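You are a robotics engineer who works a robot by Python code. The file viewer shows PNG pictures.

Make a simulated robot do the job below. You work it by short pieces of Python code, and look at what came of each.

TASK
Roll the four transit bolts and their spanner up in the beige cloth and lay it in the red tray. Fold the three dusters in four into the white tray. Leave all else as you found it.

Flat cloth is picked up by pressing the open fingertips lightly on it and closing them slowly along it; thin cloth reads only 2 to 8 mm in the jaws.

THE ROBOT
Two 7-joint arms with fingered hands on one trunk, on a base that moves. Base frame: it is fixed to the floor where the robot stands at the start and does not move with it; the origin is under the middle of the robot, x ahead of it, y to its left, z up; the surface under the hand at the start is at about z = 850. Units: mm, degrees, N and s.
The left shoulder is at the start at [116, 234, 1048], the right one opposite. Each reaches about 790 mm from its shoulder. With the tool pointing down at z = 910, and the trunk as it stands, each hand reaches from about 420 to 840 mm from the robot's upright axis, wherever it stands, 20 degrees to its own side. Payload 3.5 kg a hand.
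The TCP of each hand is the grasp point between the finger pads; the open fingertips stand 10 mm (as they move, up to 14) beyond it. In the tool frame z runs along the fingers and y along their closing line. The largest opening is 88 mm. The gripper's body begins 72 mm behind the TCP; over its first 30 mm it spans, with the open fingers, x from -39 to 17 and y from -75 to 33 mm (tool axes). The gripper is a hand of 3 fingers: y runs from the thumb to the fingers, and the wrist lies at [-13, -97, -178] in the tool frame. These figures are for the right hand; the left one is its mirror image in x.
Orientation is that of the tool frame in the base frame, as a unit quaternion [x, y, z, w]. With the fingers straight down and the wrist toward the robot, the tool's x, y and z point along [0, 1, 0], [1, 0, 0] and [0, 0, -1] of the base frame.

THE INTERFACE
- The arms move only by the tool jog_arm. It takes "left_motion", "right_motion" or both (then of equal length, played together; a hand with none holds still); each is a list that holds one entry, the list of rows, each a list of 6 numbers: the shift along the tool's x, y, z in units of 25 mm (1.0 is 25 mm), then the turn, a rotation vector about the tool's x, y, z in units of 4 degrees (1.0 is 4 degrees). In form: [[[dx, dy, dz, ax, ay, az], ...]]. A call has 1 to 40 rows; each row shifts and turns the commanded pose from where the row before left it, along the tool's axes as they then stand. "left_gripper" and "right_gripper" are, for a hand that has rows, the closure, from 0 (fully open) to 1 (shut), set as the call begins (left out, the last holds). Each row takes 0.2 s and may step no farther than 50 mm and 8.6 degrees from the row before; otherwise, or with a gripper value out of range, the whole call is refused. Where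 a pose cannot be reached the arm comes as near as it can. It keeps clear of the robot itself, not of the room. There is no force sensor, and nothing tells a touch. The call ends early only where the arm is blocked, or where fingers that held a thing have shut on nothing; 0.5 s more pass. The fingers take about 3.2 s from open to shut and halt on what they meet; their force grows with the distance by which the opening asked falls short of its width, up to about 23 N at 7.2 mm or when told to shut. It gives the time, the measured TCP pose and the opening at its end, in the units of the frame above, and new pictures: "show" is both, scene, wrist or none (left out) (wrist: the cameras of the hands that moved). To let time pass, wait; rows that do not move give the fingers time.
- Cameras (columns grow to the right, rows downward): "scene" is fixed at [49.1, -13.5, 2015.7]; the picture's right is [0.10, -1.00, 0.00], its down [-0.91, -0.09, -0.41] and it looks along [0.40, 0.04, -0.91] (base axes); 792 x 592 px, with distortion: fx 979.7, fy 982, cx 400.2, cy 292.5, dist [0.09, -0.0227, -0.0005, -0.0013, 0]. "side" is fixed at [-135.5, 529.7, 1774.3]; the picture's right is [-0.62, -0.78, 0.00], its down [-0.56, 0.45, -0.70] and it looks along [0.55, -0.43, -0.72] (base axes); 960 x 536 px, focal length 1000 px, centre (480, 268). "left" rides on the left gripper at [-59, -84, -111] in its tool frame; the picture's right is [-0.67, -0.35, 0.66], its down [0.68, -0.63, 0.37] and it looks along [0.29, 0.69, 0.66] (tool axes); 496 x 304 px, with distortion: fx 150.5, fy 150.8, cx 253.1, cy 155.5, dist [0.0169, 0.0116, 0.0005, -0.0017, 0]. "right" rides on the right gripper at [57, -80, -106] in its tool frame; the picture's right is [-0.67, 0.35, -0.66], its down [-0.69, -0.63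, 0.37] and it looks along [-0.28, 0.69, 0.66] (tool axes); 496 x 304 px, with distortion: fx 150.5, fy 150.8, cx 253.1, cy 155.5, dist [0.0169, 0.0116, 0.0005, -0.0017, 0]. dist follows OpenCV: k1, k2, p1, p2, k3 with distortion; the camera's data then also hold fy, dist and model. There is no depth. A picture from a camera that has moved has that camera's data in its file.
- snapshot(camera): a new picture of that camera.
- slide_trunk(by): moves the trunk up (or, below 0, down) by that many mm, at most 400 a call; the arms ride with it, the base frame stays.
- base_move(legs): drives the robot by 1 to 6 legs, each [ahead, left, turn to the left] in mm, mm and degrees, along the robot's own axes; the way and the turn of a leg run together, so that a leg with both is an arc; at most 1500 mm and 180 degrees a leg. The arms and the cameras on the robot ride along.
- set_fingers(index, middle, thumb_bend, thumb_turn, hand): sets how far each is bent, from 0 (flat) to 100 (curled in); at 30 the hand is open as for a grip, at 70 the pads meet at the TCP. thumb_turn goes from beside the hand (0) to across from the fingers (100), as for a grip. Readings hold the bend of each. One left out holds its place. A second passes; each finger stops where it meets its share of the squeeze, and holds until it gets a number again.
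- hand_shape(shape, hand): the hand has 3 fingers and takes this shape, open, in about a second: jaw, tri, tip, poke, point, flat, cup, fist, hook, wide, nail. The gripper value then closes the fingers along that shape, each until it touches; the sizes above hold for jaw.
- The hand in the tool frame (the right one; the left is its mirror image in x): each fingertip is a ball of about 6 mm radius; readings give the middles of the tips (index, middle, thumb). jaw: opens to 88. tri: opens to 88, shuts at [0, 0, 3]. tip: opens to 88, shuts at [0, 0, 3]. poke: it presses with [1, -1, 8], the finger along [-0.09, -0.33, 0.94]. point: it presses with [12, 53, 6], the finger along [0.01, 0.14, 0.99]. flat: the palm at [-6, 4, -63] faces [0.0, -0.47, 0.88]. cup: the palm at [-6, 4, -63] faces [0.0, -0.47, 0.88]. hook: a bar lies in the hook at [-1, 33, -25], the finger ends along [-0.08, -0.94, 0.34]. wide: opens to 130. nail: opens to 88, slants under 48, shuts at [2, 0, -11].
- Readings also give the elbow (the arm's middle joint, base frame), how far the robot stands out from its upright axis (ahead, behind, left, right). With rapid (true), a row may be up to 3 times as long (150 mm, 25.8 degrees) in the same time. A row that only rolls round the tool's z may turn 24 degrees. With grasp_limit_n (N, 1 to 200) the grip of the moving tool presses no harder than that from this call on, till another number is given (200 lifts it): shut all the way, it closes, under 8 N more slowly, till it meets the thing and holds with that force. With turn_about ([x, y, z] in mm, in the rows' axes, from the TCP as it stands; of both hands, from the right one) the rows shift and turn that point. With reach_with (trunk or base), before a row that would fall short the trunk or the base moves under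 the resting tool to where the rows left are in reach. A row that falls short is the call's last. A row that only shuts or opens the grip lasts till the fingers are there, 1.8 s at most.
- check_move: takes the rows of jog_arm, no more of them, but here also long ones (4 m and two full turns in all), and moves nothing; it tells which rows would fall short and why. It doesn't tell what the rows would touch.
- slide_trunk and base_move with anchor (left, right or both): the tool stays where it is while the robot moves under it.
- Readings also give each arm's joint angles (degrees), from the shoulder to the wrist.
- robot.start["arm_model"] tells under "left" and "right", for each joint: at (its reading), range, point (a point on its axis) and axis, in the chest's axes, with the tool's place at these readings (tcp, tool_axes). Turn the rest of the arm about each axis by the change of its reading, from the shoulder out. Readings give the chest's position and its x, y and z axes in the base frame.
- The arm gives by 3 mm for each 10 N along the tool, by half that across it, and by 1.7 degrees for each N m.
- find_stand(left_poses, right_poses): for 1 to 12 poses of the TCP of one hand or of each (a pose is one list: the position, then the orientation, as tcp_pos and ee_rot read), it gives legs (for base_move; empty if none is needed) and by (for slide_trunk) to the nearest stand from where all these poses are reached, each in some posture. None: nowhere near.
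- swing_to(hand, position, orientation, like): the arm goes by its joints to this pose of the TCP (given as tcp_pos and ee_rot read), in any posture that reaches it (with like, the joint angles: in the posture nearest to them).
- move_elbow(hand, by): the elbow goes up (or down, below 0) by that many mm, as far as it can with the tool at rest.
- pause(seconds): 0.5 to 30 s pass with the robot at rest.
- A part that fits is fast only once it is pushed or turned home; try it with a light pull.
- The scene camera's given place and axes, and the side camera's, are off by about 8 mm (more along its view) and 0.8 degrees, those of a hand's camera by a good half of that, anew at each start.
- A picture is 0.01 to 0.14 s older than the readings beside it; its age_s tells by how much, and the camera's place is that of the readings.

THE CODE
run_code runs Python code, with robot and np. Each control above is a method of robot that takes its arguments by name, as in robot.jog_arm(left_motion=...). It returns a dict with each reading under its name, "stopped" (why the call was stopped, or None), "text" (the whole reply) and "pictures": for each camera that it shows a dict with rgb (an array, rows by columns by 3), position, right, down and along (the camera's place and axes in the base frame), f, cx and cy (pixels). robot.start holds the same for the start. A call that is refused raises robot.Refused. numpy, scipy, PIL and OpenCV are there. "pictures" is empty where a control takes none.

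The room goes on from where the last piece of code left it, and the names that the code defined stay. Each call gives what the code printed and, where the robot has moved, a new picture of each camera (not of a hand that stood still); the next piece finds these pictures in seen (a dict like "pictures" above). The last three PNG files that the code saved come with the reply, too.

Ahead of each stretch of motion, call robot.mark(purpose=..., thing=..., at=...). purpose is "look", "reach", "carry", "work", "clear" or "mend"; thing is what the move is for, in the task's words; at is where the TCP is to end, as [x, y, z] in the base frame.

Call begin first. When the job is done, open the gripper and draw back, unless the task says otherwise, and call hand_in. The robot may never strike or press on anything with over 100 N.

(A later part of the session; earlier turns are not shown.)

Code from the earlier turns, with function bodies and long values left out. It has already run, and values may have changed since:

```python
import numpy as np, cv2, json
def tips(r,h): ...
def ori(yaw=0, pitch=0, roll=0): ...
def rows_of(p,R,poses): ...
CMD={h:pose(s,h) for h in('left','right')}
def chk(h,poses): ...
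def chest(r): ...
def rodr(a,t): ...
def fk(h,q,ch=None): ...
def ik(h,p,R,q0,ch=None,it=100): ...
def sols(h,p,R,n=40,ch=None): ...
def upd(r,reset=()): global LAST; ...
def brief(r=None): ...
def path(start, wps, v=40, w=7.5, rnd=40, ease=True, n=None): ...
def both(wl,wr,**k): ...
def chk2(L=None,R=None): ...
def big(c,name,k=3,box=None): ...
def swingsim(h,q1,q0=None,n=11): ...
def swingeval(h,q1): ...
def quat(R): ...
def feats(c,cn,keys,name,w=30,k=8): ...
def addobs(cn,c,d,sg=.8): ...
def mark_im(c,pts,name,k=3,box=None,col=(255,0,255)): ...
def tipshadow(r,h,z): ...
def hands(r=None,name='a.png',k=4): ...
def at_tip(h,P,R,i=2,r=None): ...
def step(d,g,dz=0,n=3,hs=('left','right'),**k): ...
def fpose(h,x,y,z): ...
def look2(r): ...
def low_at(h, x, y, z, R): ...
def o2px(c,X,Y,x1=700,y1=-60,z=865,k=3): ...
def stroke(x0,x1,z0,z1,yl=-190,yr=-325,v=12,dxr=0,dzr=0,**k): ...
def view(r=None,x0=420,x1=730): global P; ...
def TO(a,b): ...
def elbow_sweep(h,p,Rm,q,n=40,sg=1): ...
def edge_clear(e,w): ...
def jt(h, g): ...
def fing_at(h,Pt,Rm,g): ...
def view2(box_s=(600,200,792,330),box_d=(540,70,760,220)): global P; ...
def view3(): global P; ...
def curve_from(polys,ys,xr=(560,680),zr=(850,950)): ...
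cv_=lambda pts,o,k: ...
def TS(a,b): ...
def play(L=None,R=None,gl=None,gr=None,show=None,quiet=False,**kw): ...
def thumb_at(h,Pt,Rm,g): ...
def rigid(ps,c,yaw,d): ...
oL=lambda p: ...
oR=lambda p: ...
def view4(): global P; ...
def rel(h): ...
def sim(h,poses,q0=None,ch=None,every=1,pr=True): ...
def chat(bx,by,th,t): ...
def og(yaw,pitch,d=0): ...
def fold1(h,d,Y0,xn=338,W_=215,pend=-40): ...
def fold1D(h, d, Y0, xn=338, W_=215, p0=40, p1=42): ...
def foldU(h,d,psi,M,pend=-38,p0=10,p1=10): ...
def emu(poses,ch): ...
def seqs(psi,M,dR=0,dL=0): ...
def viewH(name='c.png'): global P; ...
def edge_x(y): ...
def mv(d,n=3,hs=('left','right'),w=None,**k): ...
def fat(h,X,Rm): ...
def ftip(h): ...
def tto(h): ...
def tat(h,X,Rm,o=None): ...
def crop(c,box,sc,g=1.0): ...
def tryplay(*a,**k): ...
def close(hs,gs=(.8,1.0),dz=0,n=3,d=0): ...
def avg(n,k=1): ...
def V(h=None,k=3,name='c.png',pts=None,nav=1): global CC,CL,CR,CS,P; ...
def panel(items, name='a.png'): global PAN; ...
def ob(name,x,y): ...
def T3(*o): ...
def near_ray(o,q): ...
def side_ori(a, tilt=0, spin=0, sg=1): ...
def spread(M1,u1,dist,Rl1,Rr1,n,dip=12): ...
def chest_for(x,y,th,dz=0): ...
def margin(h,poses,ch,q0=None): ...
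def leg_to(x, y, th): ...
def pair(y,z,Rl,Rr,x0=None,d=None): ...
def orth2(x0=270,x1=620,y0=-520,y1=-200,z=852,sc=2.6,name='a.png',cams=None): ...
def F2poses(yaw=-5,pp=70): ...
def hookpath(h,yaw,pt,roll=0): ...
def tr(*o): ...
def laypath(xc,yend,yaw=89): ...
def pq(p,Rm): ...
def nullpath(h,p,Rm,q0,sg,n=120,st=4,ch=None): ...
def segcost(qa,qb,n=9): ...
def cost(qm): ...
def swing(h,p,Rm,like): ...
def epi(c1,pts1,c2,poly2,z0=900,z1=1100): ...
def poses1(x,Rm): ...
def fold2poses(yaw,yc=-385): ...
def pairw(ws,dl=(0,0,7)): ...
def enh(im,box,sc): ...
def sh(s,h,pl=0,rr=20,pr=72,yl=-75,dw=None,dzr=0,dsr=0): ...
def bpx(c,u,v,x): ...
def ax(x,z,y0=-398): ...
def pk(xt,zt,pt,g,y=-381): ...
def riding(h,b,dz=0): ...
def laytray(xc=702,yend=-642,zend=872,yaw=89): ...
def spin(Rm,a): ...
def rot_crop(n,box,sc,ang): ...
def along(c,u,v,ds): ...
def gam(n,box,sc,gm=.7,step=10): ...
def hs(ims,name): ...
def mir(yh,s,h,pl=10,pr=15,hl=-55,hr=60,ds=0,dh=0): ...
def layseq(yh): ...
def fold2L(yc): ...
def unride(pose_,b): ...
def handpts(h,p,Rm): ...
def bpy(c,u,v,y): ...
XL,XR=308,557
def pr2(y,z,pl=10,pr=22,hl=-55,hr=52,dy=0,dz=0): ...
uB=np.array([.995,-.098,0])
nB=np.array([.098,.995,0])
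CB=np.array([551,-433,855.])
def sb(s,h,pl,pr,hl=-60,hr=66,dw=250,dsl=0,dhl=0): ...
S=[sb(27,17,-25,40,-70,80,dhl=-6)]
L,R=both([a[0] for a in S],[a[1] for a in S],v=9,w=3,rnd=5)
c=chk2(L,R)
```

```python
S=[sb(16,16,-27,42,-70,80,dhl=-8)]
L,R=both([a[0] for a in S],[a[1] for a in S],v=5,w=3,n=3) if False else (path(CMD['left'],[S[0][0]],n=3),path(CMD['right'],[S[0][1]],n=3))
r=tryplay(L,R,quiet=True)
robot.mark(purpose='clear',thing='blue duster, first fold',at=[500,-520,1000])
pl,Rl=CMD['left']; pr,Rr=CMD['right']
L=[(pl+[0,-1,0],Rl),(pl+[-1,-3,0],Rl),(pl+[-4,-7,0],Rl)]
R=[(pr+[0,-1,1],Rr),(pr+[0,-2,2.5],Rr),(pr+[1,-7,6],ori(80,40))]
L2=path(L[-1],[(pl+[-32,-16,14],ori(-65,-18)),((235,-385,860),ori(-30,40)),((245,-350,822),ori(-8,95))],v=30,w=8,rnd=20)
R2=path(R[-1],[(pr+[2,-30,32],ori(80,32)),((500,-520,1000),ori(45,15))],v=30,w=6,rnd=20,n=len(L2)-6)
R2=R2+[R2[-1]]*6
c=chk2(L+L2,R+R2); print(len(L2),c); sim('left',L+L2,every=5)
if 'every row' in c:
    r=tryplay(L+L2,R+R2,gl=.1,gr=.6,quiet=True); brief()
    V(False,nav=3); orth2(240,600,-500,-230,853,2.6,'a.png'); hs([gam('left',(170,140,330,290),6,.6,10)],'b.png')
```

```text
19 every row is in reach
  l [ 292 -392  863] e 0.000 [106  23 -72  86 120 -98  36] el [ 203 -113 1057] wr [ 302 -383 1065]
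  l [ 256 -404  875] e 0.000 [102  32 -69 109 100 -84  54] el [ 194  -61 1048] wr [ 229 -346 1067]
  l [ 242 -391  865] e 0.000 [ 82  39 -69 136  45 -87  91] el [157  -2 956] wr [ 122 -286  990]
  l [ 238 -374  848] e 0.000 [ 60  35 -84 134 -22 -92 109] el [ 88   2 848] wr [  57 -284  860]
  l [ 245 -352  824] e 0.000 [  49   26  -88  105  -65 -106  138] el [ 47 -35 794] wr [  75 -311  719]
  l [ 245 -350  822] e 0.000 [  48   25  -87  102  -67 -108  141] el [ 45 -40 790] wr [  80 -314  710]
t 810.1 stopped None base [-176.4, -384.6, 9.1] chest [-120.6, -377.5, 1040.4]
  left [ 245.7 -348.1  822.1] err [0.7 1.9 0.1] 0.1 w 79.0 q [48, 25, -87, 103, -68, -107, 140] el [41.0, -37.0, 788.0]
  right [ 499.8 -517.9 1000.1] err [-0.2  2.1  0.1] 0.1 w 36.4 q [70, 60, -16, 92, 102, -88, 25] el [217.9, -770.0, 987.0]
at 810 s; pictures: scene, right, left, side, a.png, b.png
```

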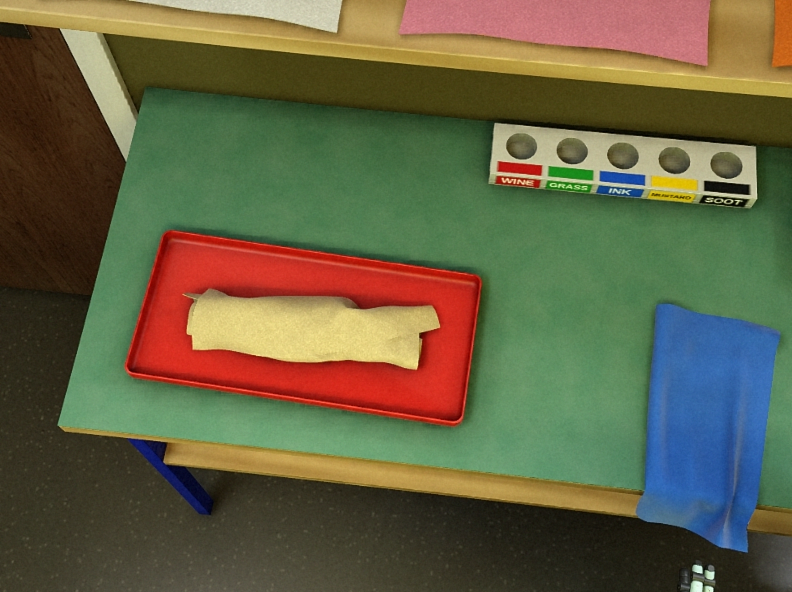

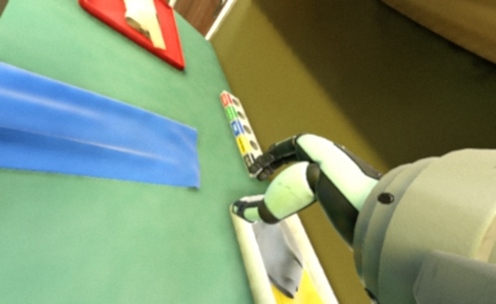

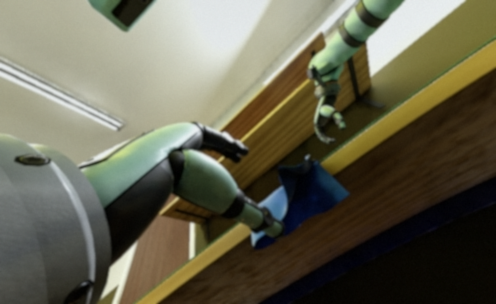

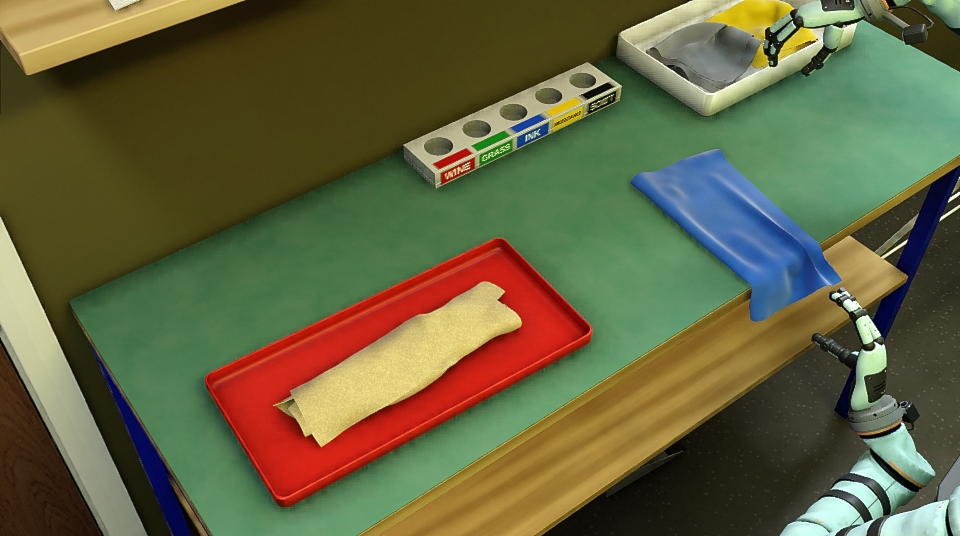

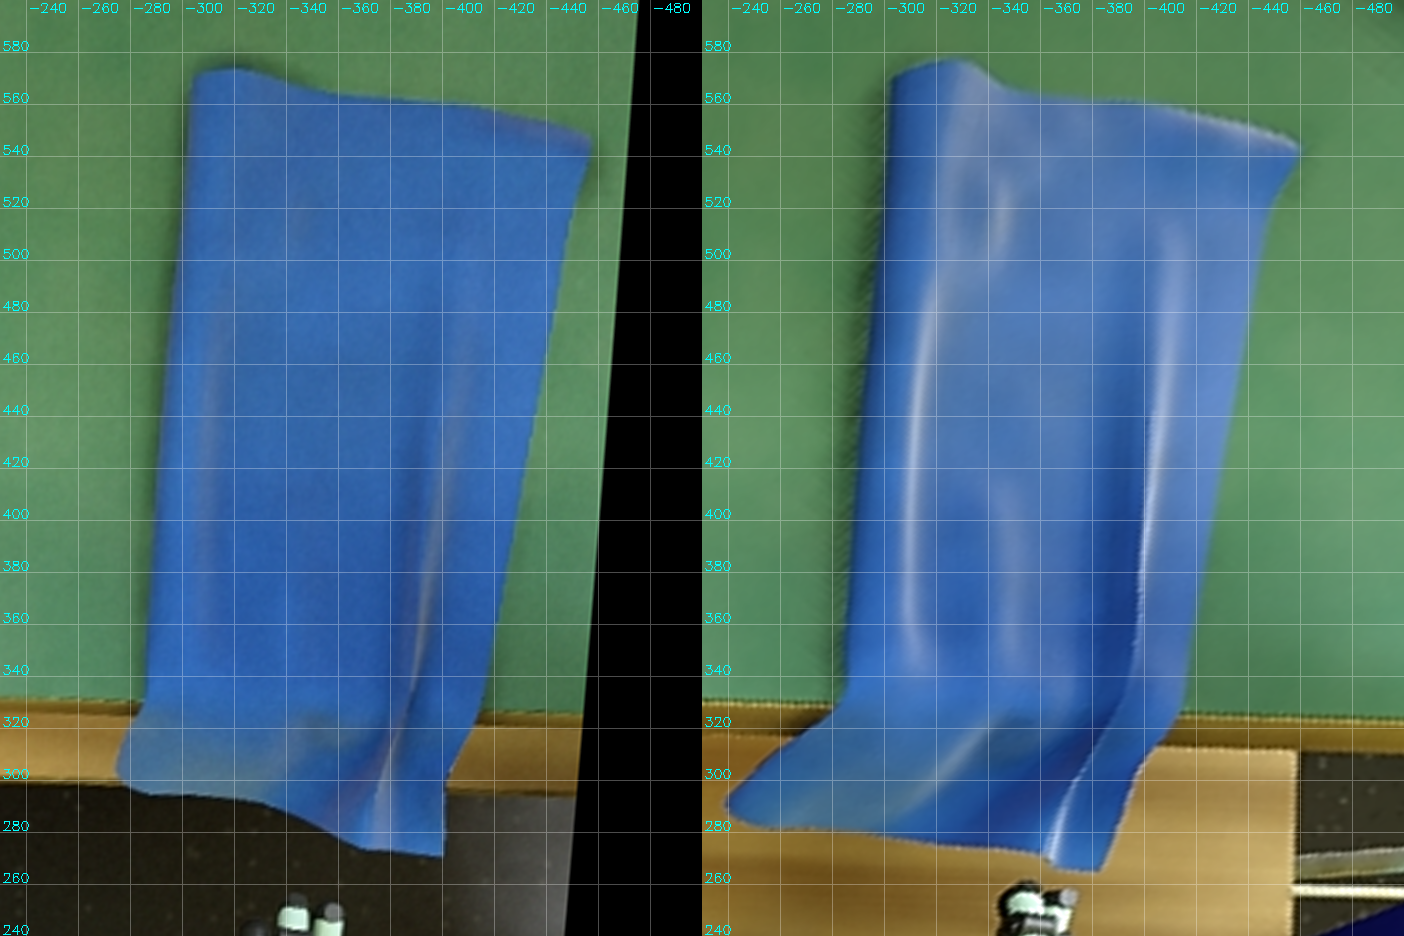

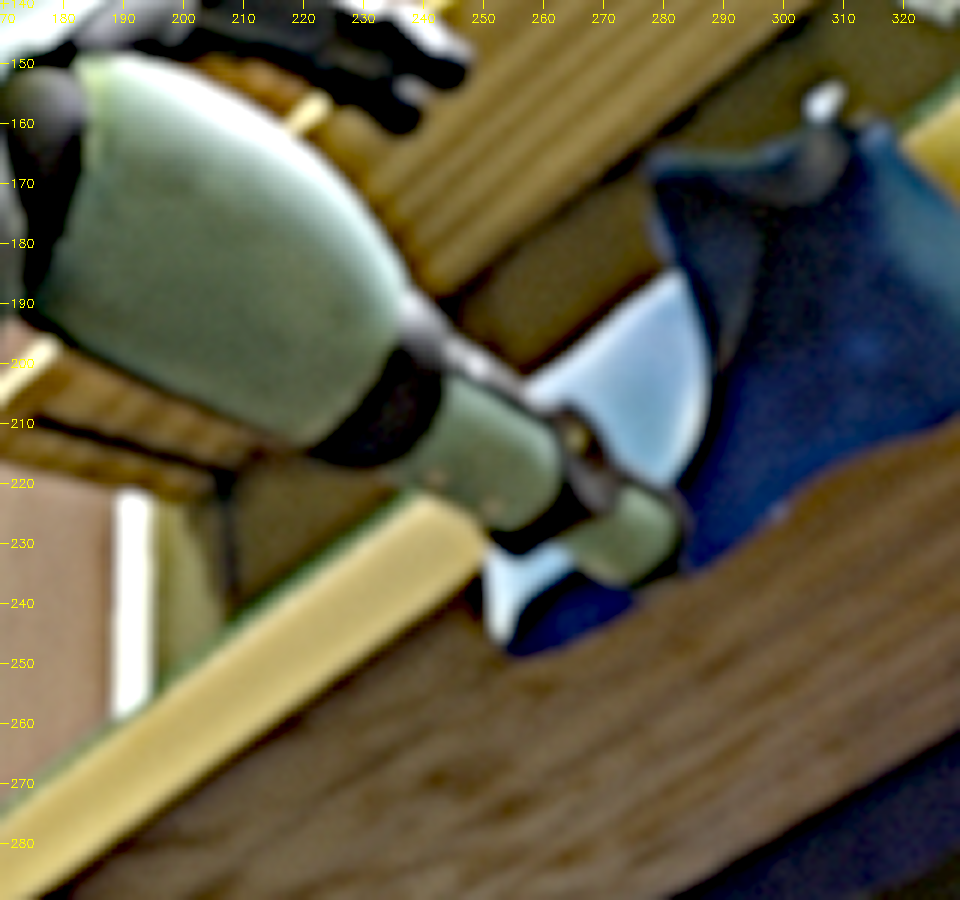

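```python
for u,v in[(255,248),(275,240),(300,225),(330,210),(348,196),(288,205),(278,166)]:
    print((u,v),[bpx(CL,u,v,x).round(0).tolist() for x in(290,305,320,335)])
tr(('scene',747,551),('side',842,283),('left',306,156))
tr(('scene',638,516),('side',752,320),('left',253,247))
def axb(x,z,y0=-347): return np.array([x,y0-(x-330)*.12,z],float)
yw=-7; g3=.1; Rs3=ori(yw,106)
W=[thumb_at('left',axb(295,776),Rs3,g3),thumb_at('left',axb(347,777),Rs3,g3),thumb_at('left',axb(346,811),Rs3,g3),thumb_at('left',axb(316,816),Rs3,g3),thumb_at('left',axb(301,830),ori(yw,100),g3)]
Lh=path(CMD['left'],W,v=15,w=6,rnd=10)
Lc=[thumb_at('left',axb(301-min(i+1,10)*.6,830+i*.6),ori(yw,100-i*.6),min(.97,g3+(i+1)*.0625)) for i in range(14)]
Lf=path(Lc[-1],[(axb(265,875),ori(yw,92)),(axb(188,905),ori(yw,92)),(axb(238,948),ori(yw,80)),(axb(292,972),ori(yw,48)),(axb(355,964),ori(yw,5)),(axb(408,928),ori(yw,-18)),(axb(430,875),ori(yw,-28))],v=28,w=7.5,rnd=25)
print(len(Lf),chk2(Lh[1::2]+Lc[-1:]+Lf,None))
```

```text
(255, 248) [[290.0, -304.0, 789.0], [305.0, -295.0, 795.0], [320.0, -286.0, 801.0], [335.0, -277.0, 807.0]]
(275, 240) [[290.0, -328.0, 785.0], [305.0, -322.0, 790.0], [320.0, -315.0, 796.0], [335.0, -309.0, 801.0]]
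(300, 225) [[290.0, -358.0, 784.0], [305.0, -354.0, 789.0], [320.0, -351.0, 794.0], [335.0, -347.0, 800.0]]
(330, 210) [[290.0, -389.0, 781.0], [305.0, -388.0, 786.0], [320.0, -388.0, 791.0], [335.0, -387.0, 796.0]]
(348, 196) [[290.0, -408.0, 782.0], [305.0, -410.0, 788.0], [320.0, -411.0, 793.0], [335.0, -413.0, 798.0]]
(288, 205) [[290.0, -357.0, 807.0], [305.0, -354.0, 814.0], [320.0, -350.0, 822.0], [335.0, -346.0, 829.0]]
(278, 166) [[290.0, -371.0, 858.0], [305.0, -369.0, 870.0], [320.0, -366.0, 883.0], [335.0, -364.0, 896.0]]
[ 273.6 -405.2  829.8] [3.5 3.  1.5]
[ 313.1 -287.6  799.4] [3.1 3.5 0.9]
24 every row is in reach
at 810 s; pictures: scene, side
```

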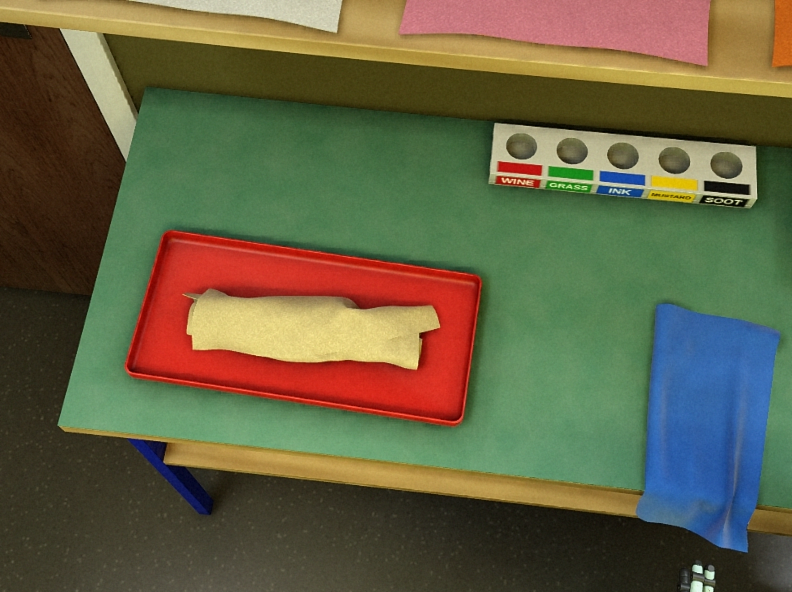

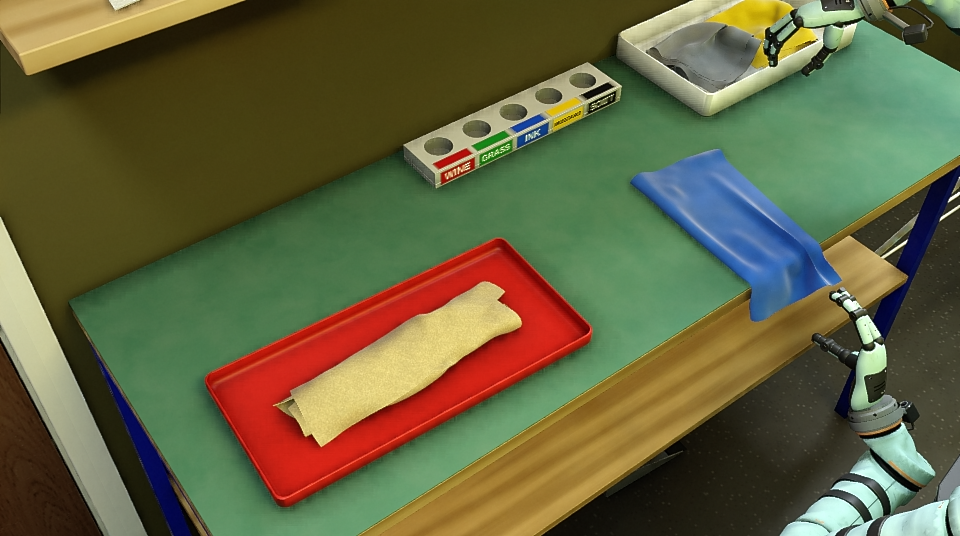

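```python
robot.mark(purpose='reach',thing='blue duster, overhanging end, both layers',at=[float(x) for x in Lc[-1][0]])
r=tryplay(Lh,None,gl=g3,quiet=True); brief(); print(tips(r,'left'))
V(False,nav=2)
hs([gam('left',(170,140,400,304),4,.6,20),gam('side',(730,210,880,340),5,.8,20)],'b.png')
```

```text
t 813.2 stopped None base [-176.4, -384.6, 9.1] chest [-120.5, -377.6, 1040.6]
  left [ 290.7 -340.6  874.5] err [0.  1.7 0. ] 0.2 w 79.0 q [54, 26, -82, 103, -66, -104, 139] el [73.0, -34.0, 813.0]
  right [ 499.8 -518.  1000. ] err [-0.2  2.   0. ] 0.1 w 36.4 q [70, 60, -16, 92, 102, -88, 25] el [217.9, -770.0, 987.0]
[[ 285.3 -345.2  919.5]
 [ 287.  -331.1  919.1]
 [ 301.3 -342.4  829.5]]
at 813 s; pictures: scene, left, side, b.png
```

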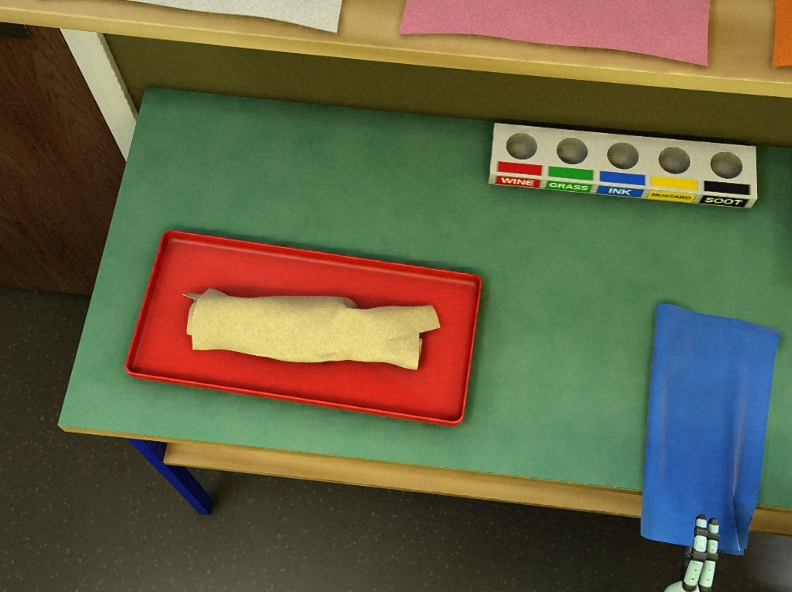

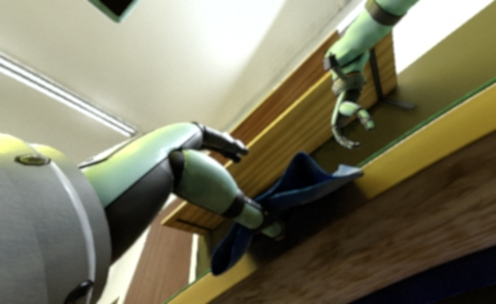

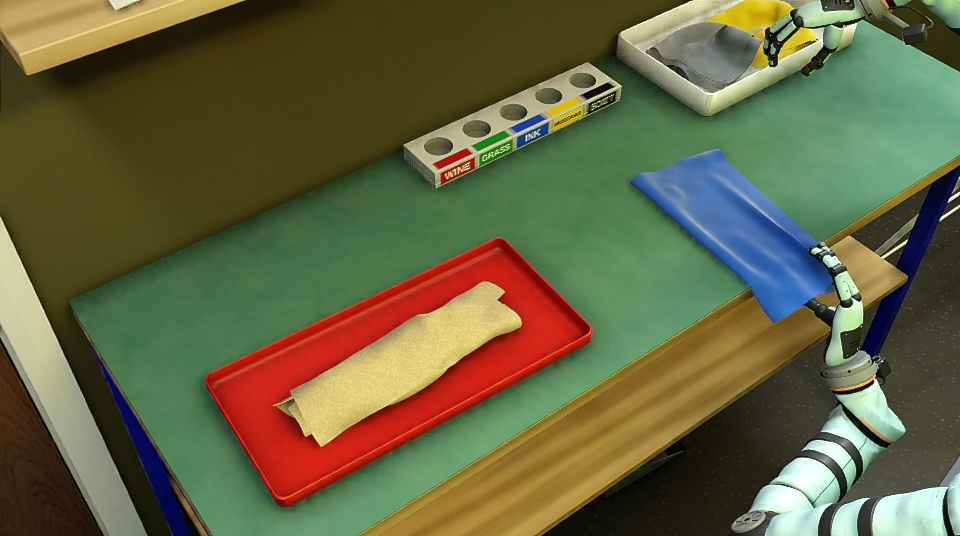

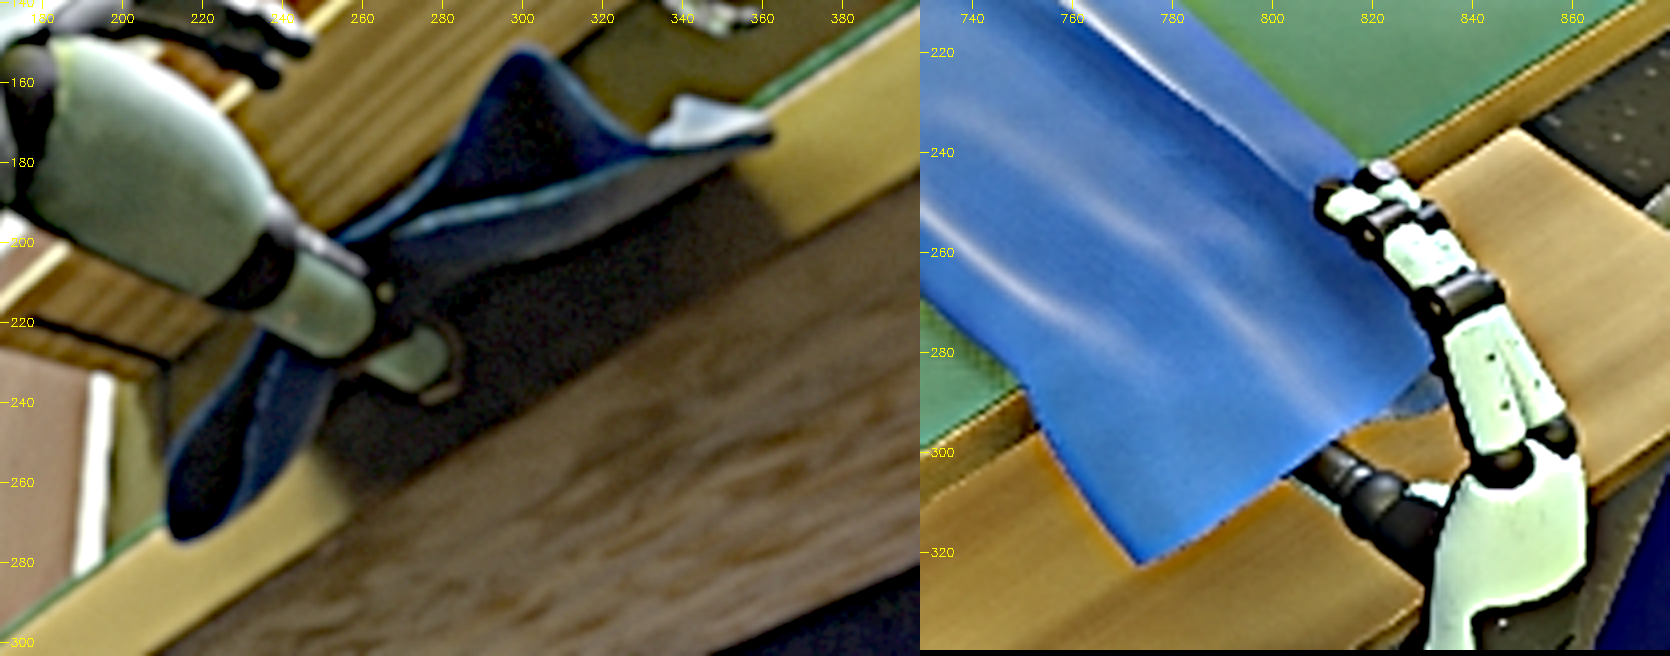

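```python
r=tryplay(Lc,None,gl=1.0,quiet=True); print(tips(r,'left'))
Lf=path(CMD['left'],[(axb(262,875),ori(yw,92)),(axb(186,905),ori(yw,92))],v=24,w=7.5,rnd=25)
c=chk2(Lf,None); print(c)
if 'every row' in c:
    robot.mark(purpose='work',thing='blue duster, second fold',at=[430,-359,873])
    r=tryplay(Lf,None,quiet=True); brief()
    V(False,nav=2); orth2(160,520,-480,-230,853,2.6,'a.png')
```

```text
[[ 294.6 -348.   847.9]
 [ 297.7 -331.4  847. ]
 [ 296.2 -341.6  837.5]]
every row is in reach
t 818.5 stopped None base [-176.4, -384.6, 9.1] chest [-120.8, -377.4, 1040.4]
  left [ 186.5 -327.3  905.8] err [0.5 2.4 0.8] 0.1 w 0.0 q [49, 31, -90, 129, -64, -107, 118] el [43.0, -8.0, 803.0]
  right [ 499.7 -517.8 1000.2] err [-0.3  2.2  0.2] 0.1 w 36.4 q [70, 60, -16, 92, 102, -88, 25] el [217.9, -770.0, 987.0]
at 819 s; pictures: scene, left, side, a.png
```

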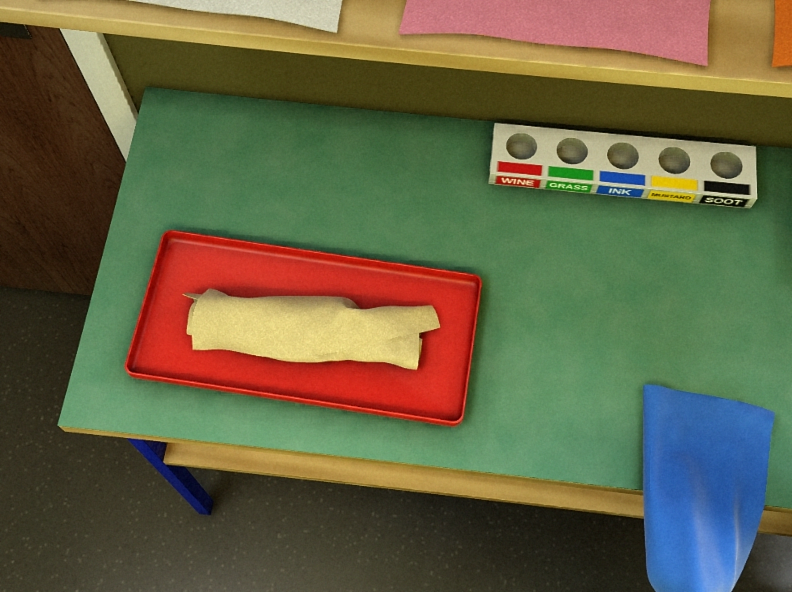

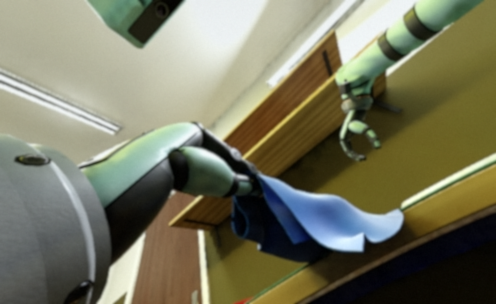

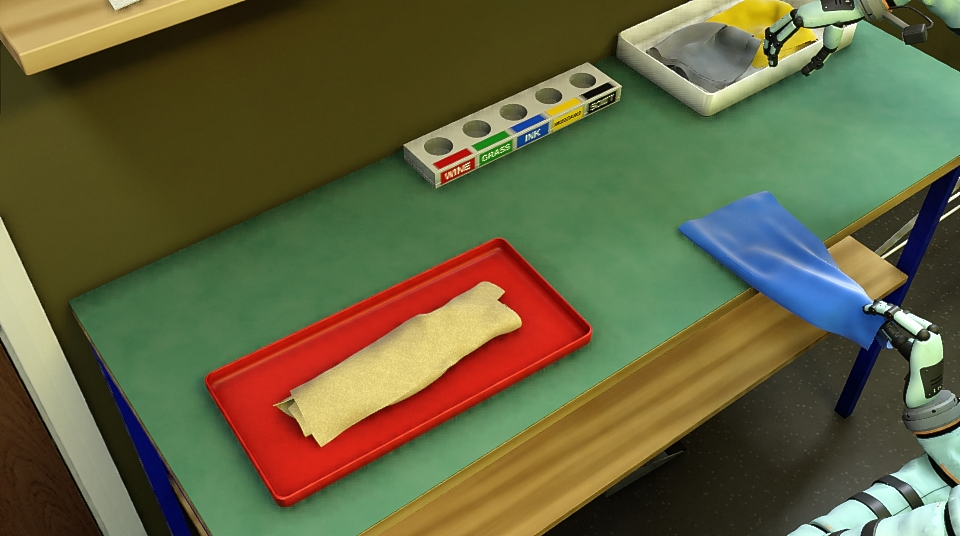

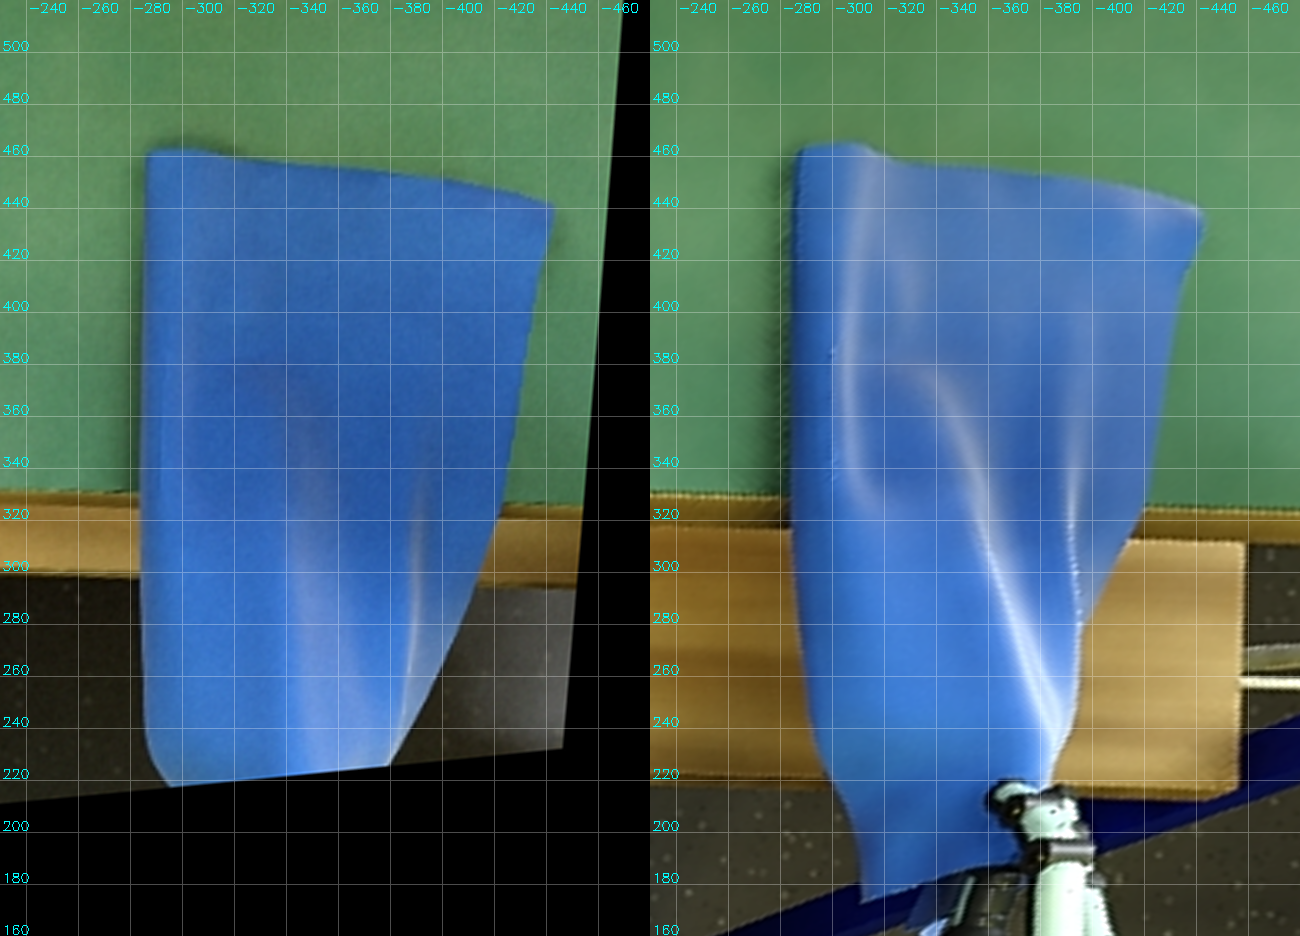

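```python
def axb(x,z): return np.array([x,-329-(x-186)*.098,z],float)
for pe in(-36,-33,-30,-27):
    Lg=path(CMD['left'],[(axb(236,950),ori(yw,80)),(axb(290,978),ori(yw,48)),(axb(355,970),ori(yw,5)),(axb(408,932),ori(yw,pe+12)),(axb(429,895),ori(yw,pe))],v=28,w=7.5,rnd=25)
    c=chk2(Lg+[(axb(434,874),ori(yw,pe+4))],None); print(pe,len(Lg),c)
    if 'every row' in c: break
if 'every row' in c:
    r=tryplay(Lg,None,quiet=True); brief()
    V(False,nav=2); orth2(260,520,-480,-230,858,3,'a.png',cams=(CC,CR)); hs([gam('left',(180,100,400,304),4,.9,20),gam('right',(0,60,200,260),4,.9,20)],'b.png')
```

```text
-36 20 every row is in reach
t 824.0 stopped None base [-176.4, -384.6, 9.1] chest [-119.7, -378.5, 1040.6]
  left [ 431.4 -352.5  897.8] err [2.4 0.3 2.8] 0.7 w 0.0 q [113, 0, -38, 16, 98, -121, 62] el [188.0, -232.0, 1070.0]
  right [ 499.7 -518.4 1000.1] err [-0.3  1.6  0.1] 0.1 w 36.4 q [70, 60, -16, 93, 102, -88, 25] el [218.0, -770.0, 988.1]
at 824 s; pictures: scene, left, side, a.png, b.png
```

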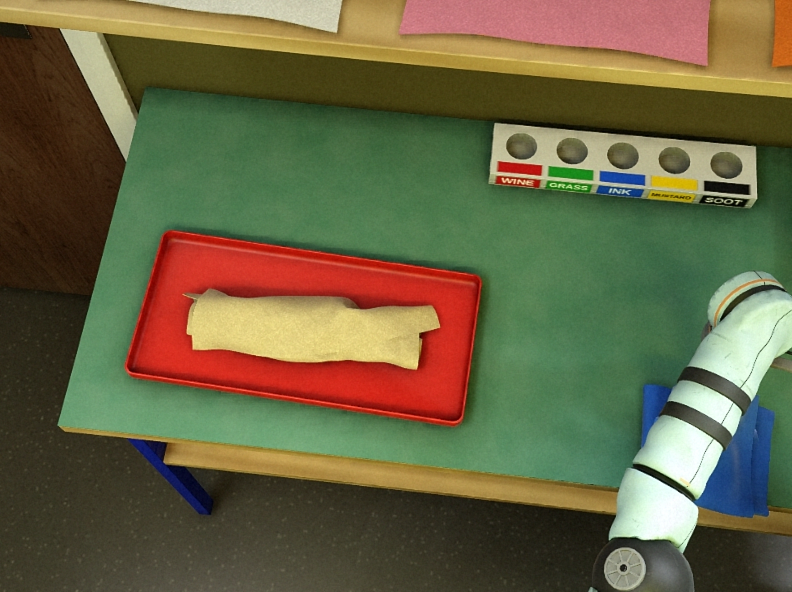

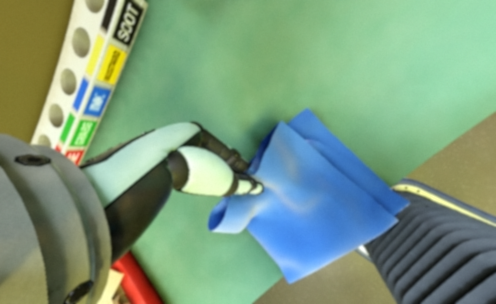

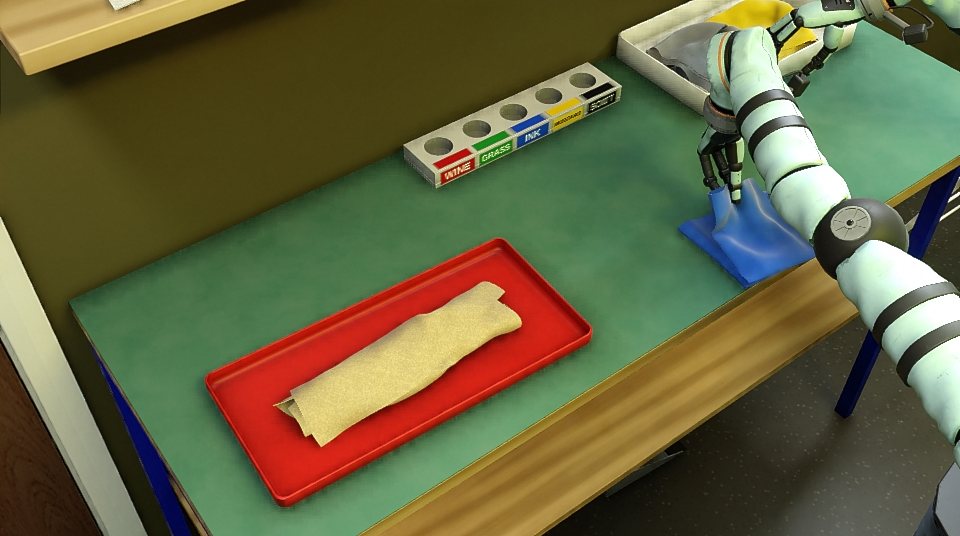

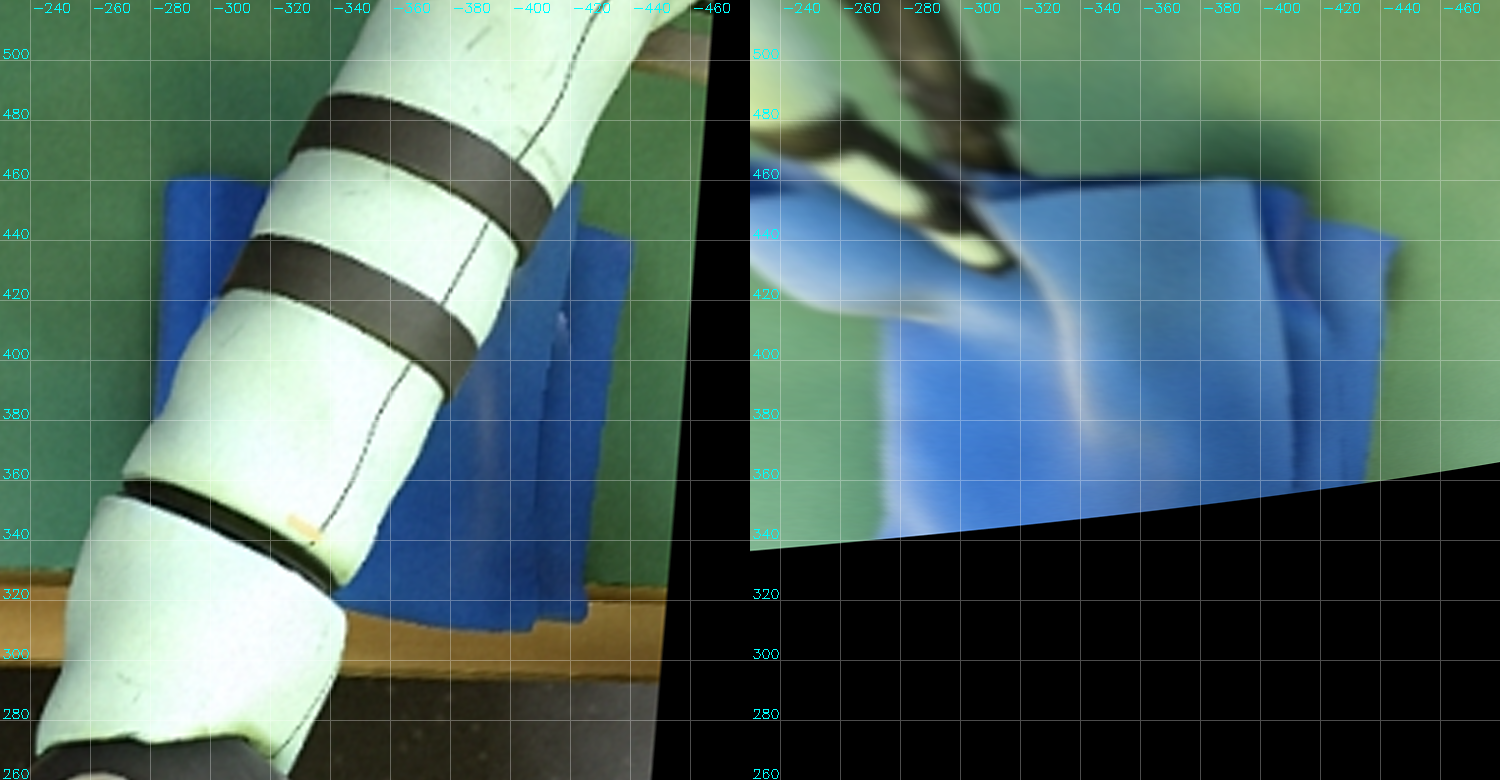

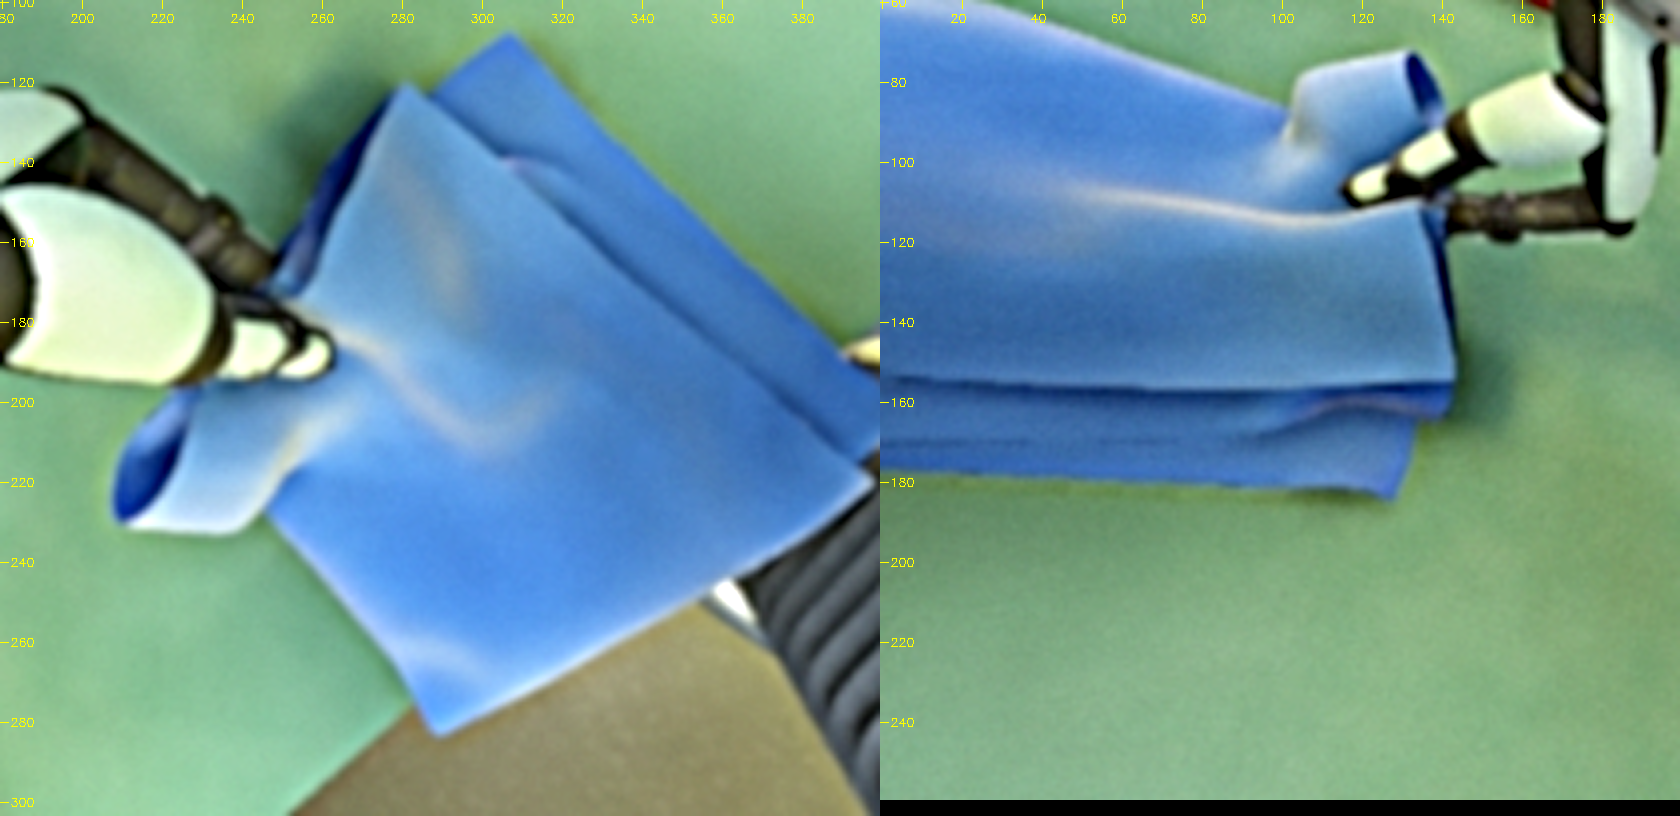

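```python
L1=path(CMD['left'],[((432,-355,873),ori(yw,-25))],v=10,n=3)
r=tryplay(L1,None,quiet=True); th=tips(r,'left')[2]; print(tips(r,'left'))
L2=[thumb_at('left',th+np.array([0,-1,-4])*(i+1)/7,ori(yw,-25+(i+1)*3.2),max(.56,1-(i+1)*.0625)) for i in range(7)]
c=chk2(L2,None); print(c)
if 'every row' in c:
    r=tryplay(L2,None,gl=.56,quiet=True); brief(); print(tips(r,'left'))
    V(False,nav=2); hs([gam('left',(180,100,400,304),4,.9,20),gam('right',(0,60,200,260),4,.9,20)],'b.png')
```

```text
[[ 430.3 -358.7  872.1]
 [ 431.2 -343.5  870.4]
 [ 424.9 -352.   873.8]]
every row is in reach
t 827.5 stopped None base [-176.4, -384.6, 9.1] chest [-119.8, -377.7, 1040.6]
  left [ 448.3 -353.4  874.1] err [-1.8  2.7  3. ] 0.7 w 38.0 q [88, 17, -44, 77, 72, -107, 80] el [191.0, -113.0, 964.0]
  right [ 499.8 -517.9 1000.2] err [-0.2  2.1  0.2] 0.1 w 36.4 q [70, 60, -16, 92, 102, -88, 25] el [218.0, -770.0, 988.1]
[[ 473.4 -361.4  870.7]
 [ 474.2 -347.8  869.2]
 [ 422.3 -349.5  871.3]]
at 828 s; pictures: scene, left, side, b.png
```

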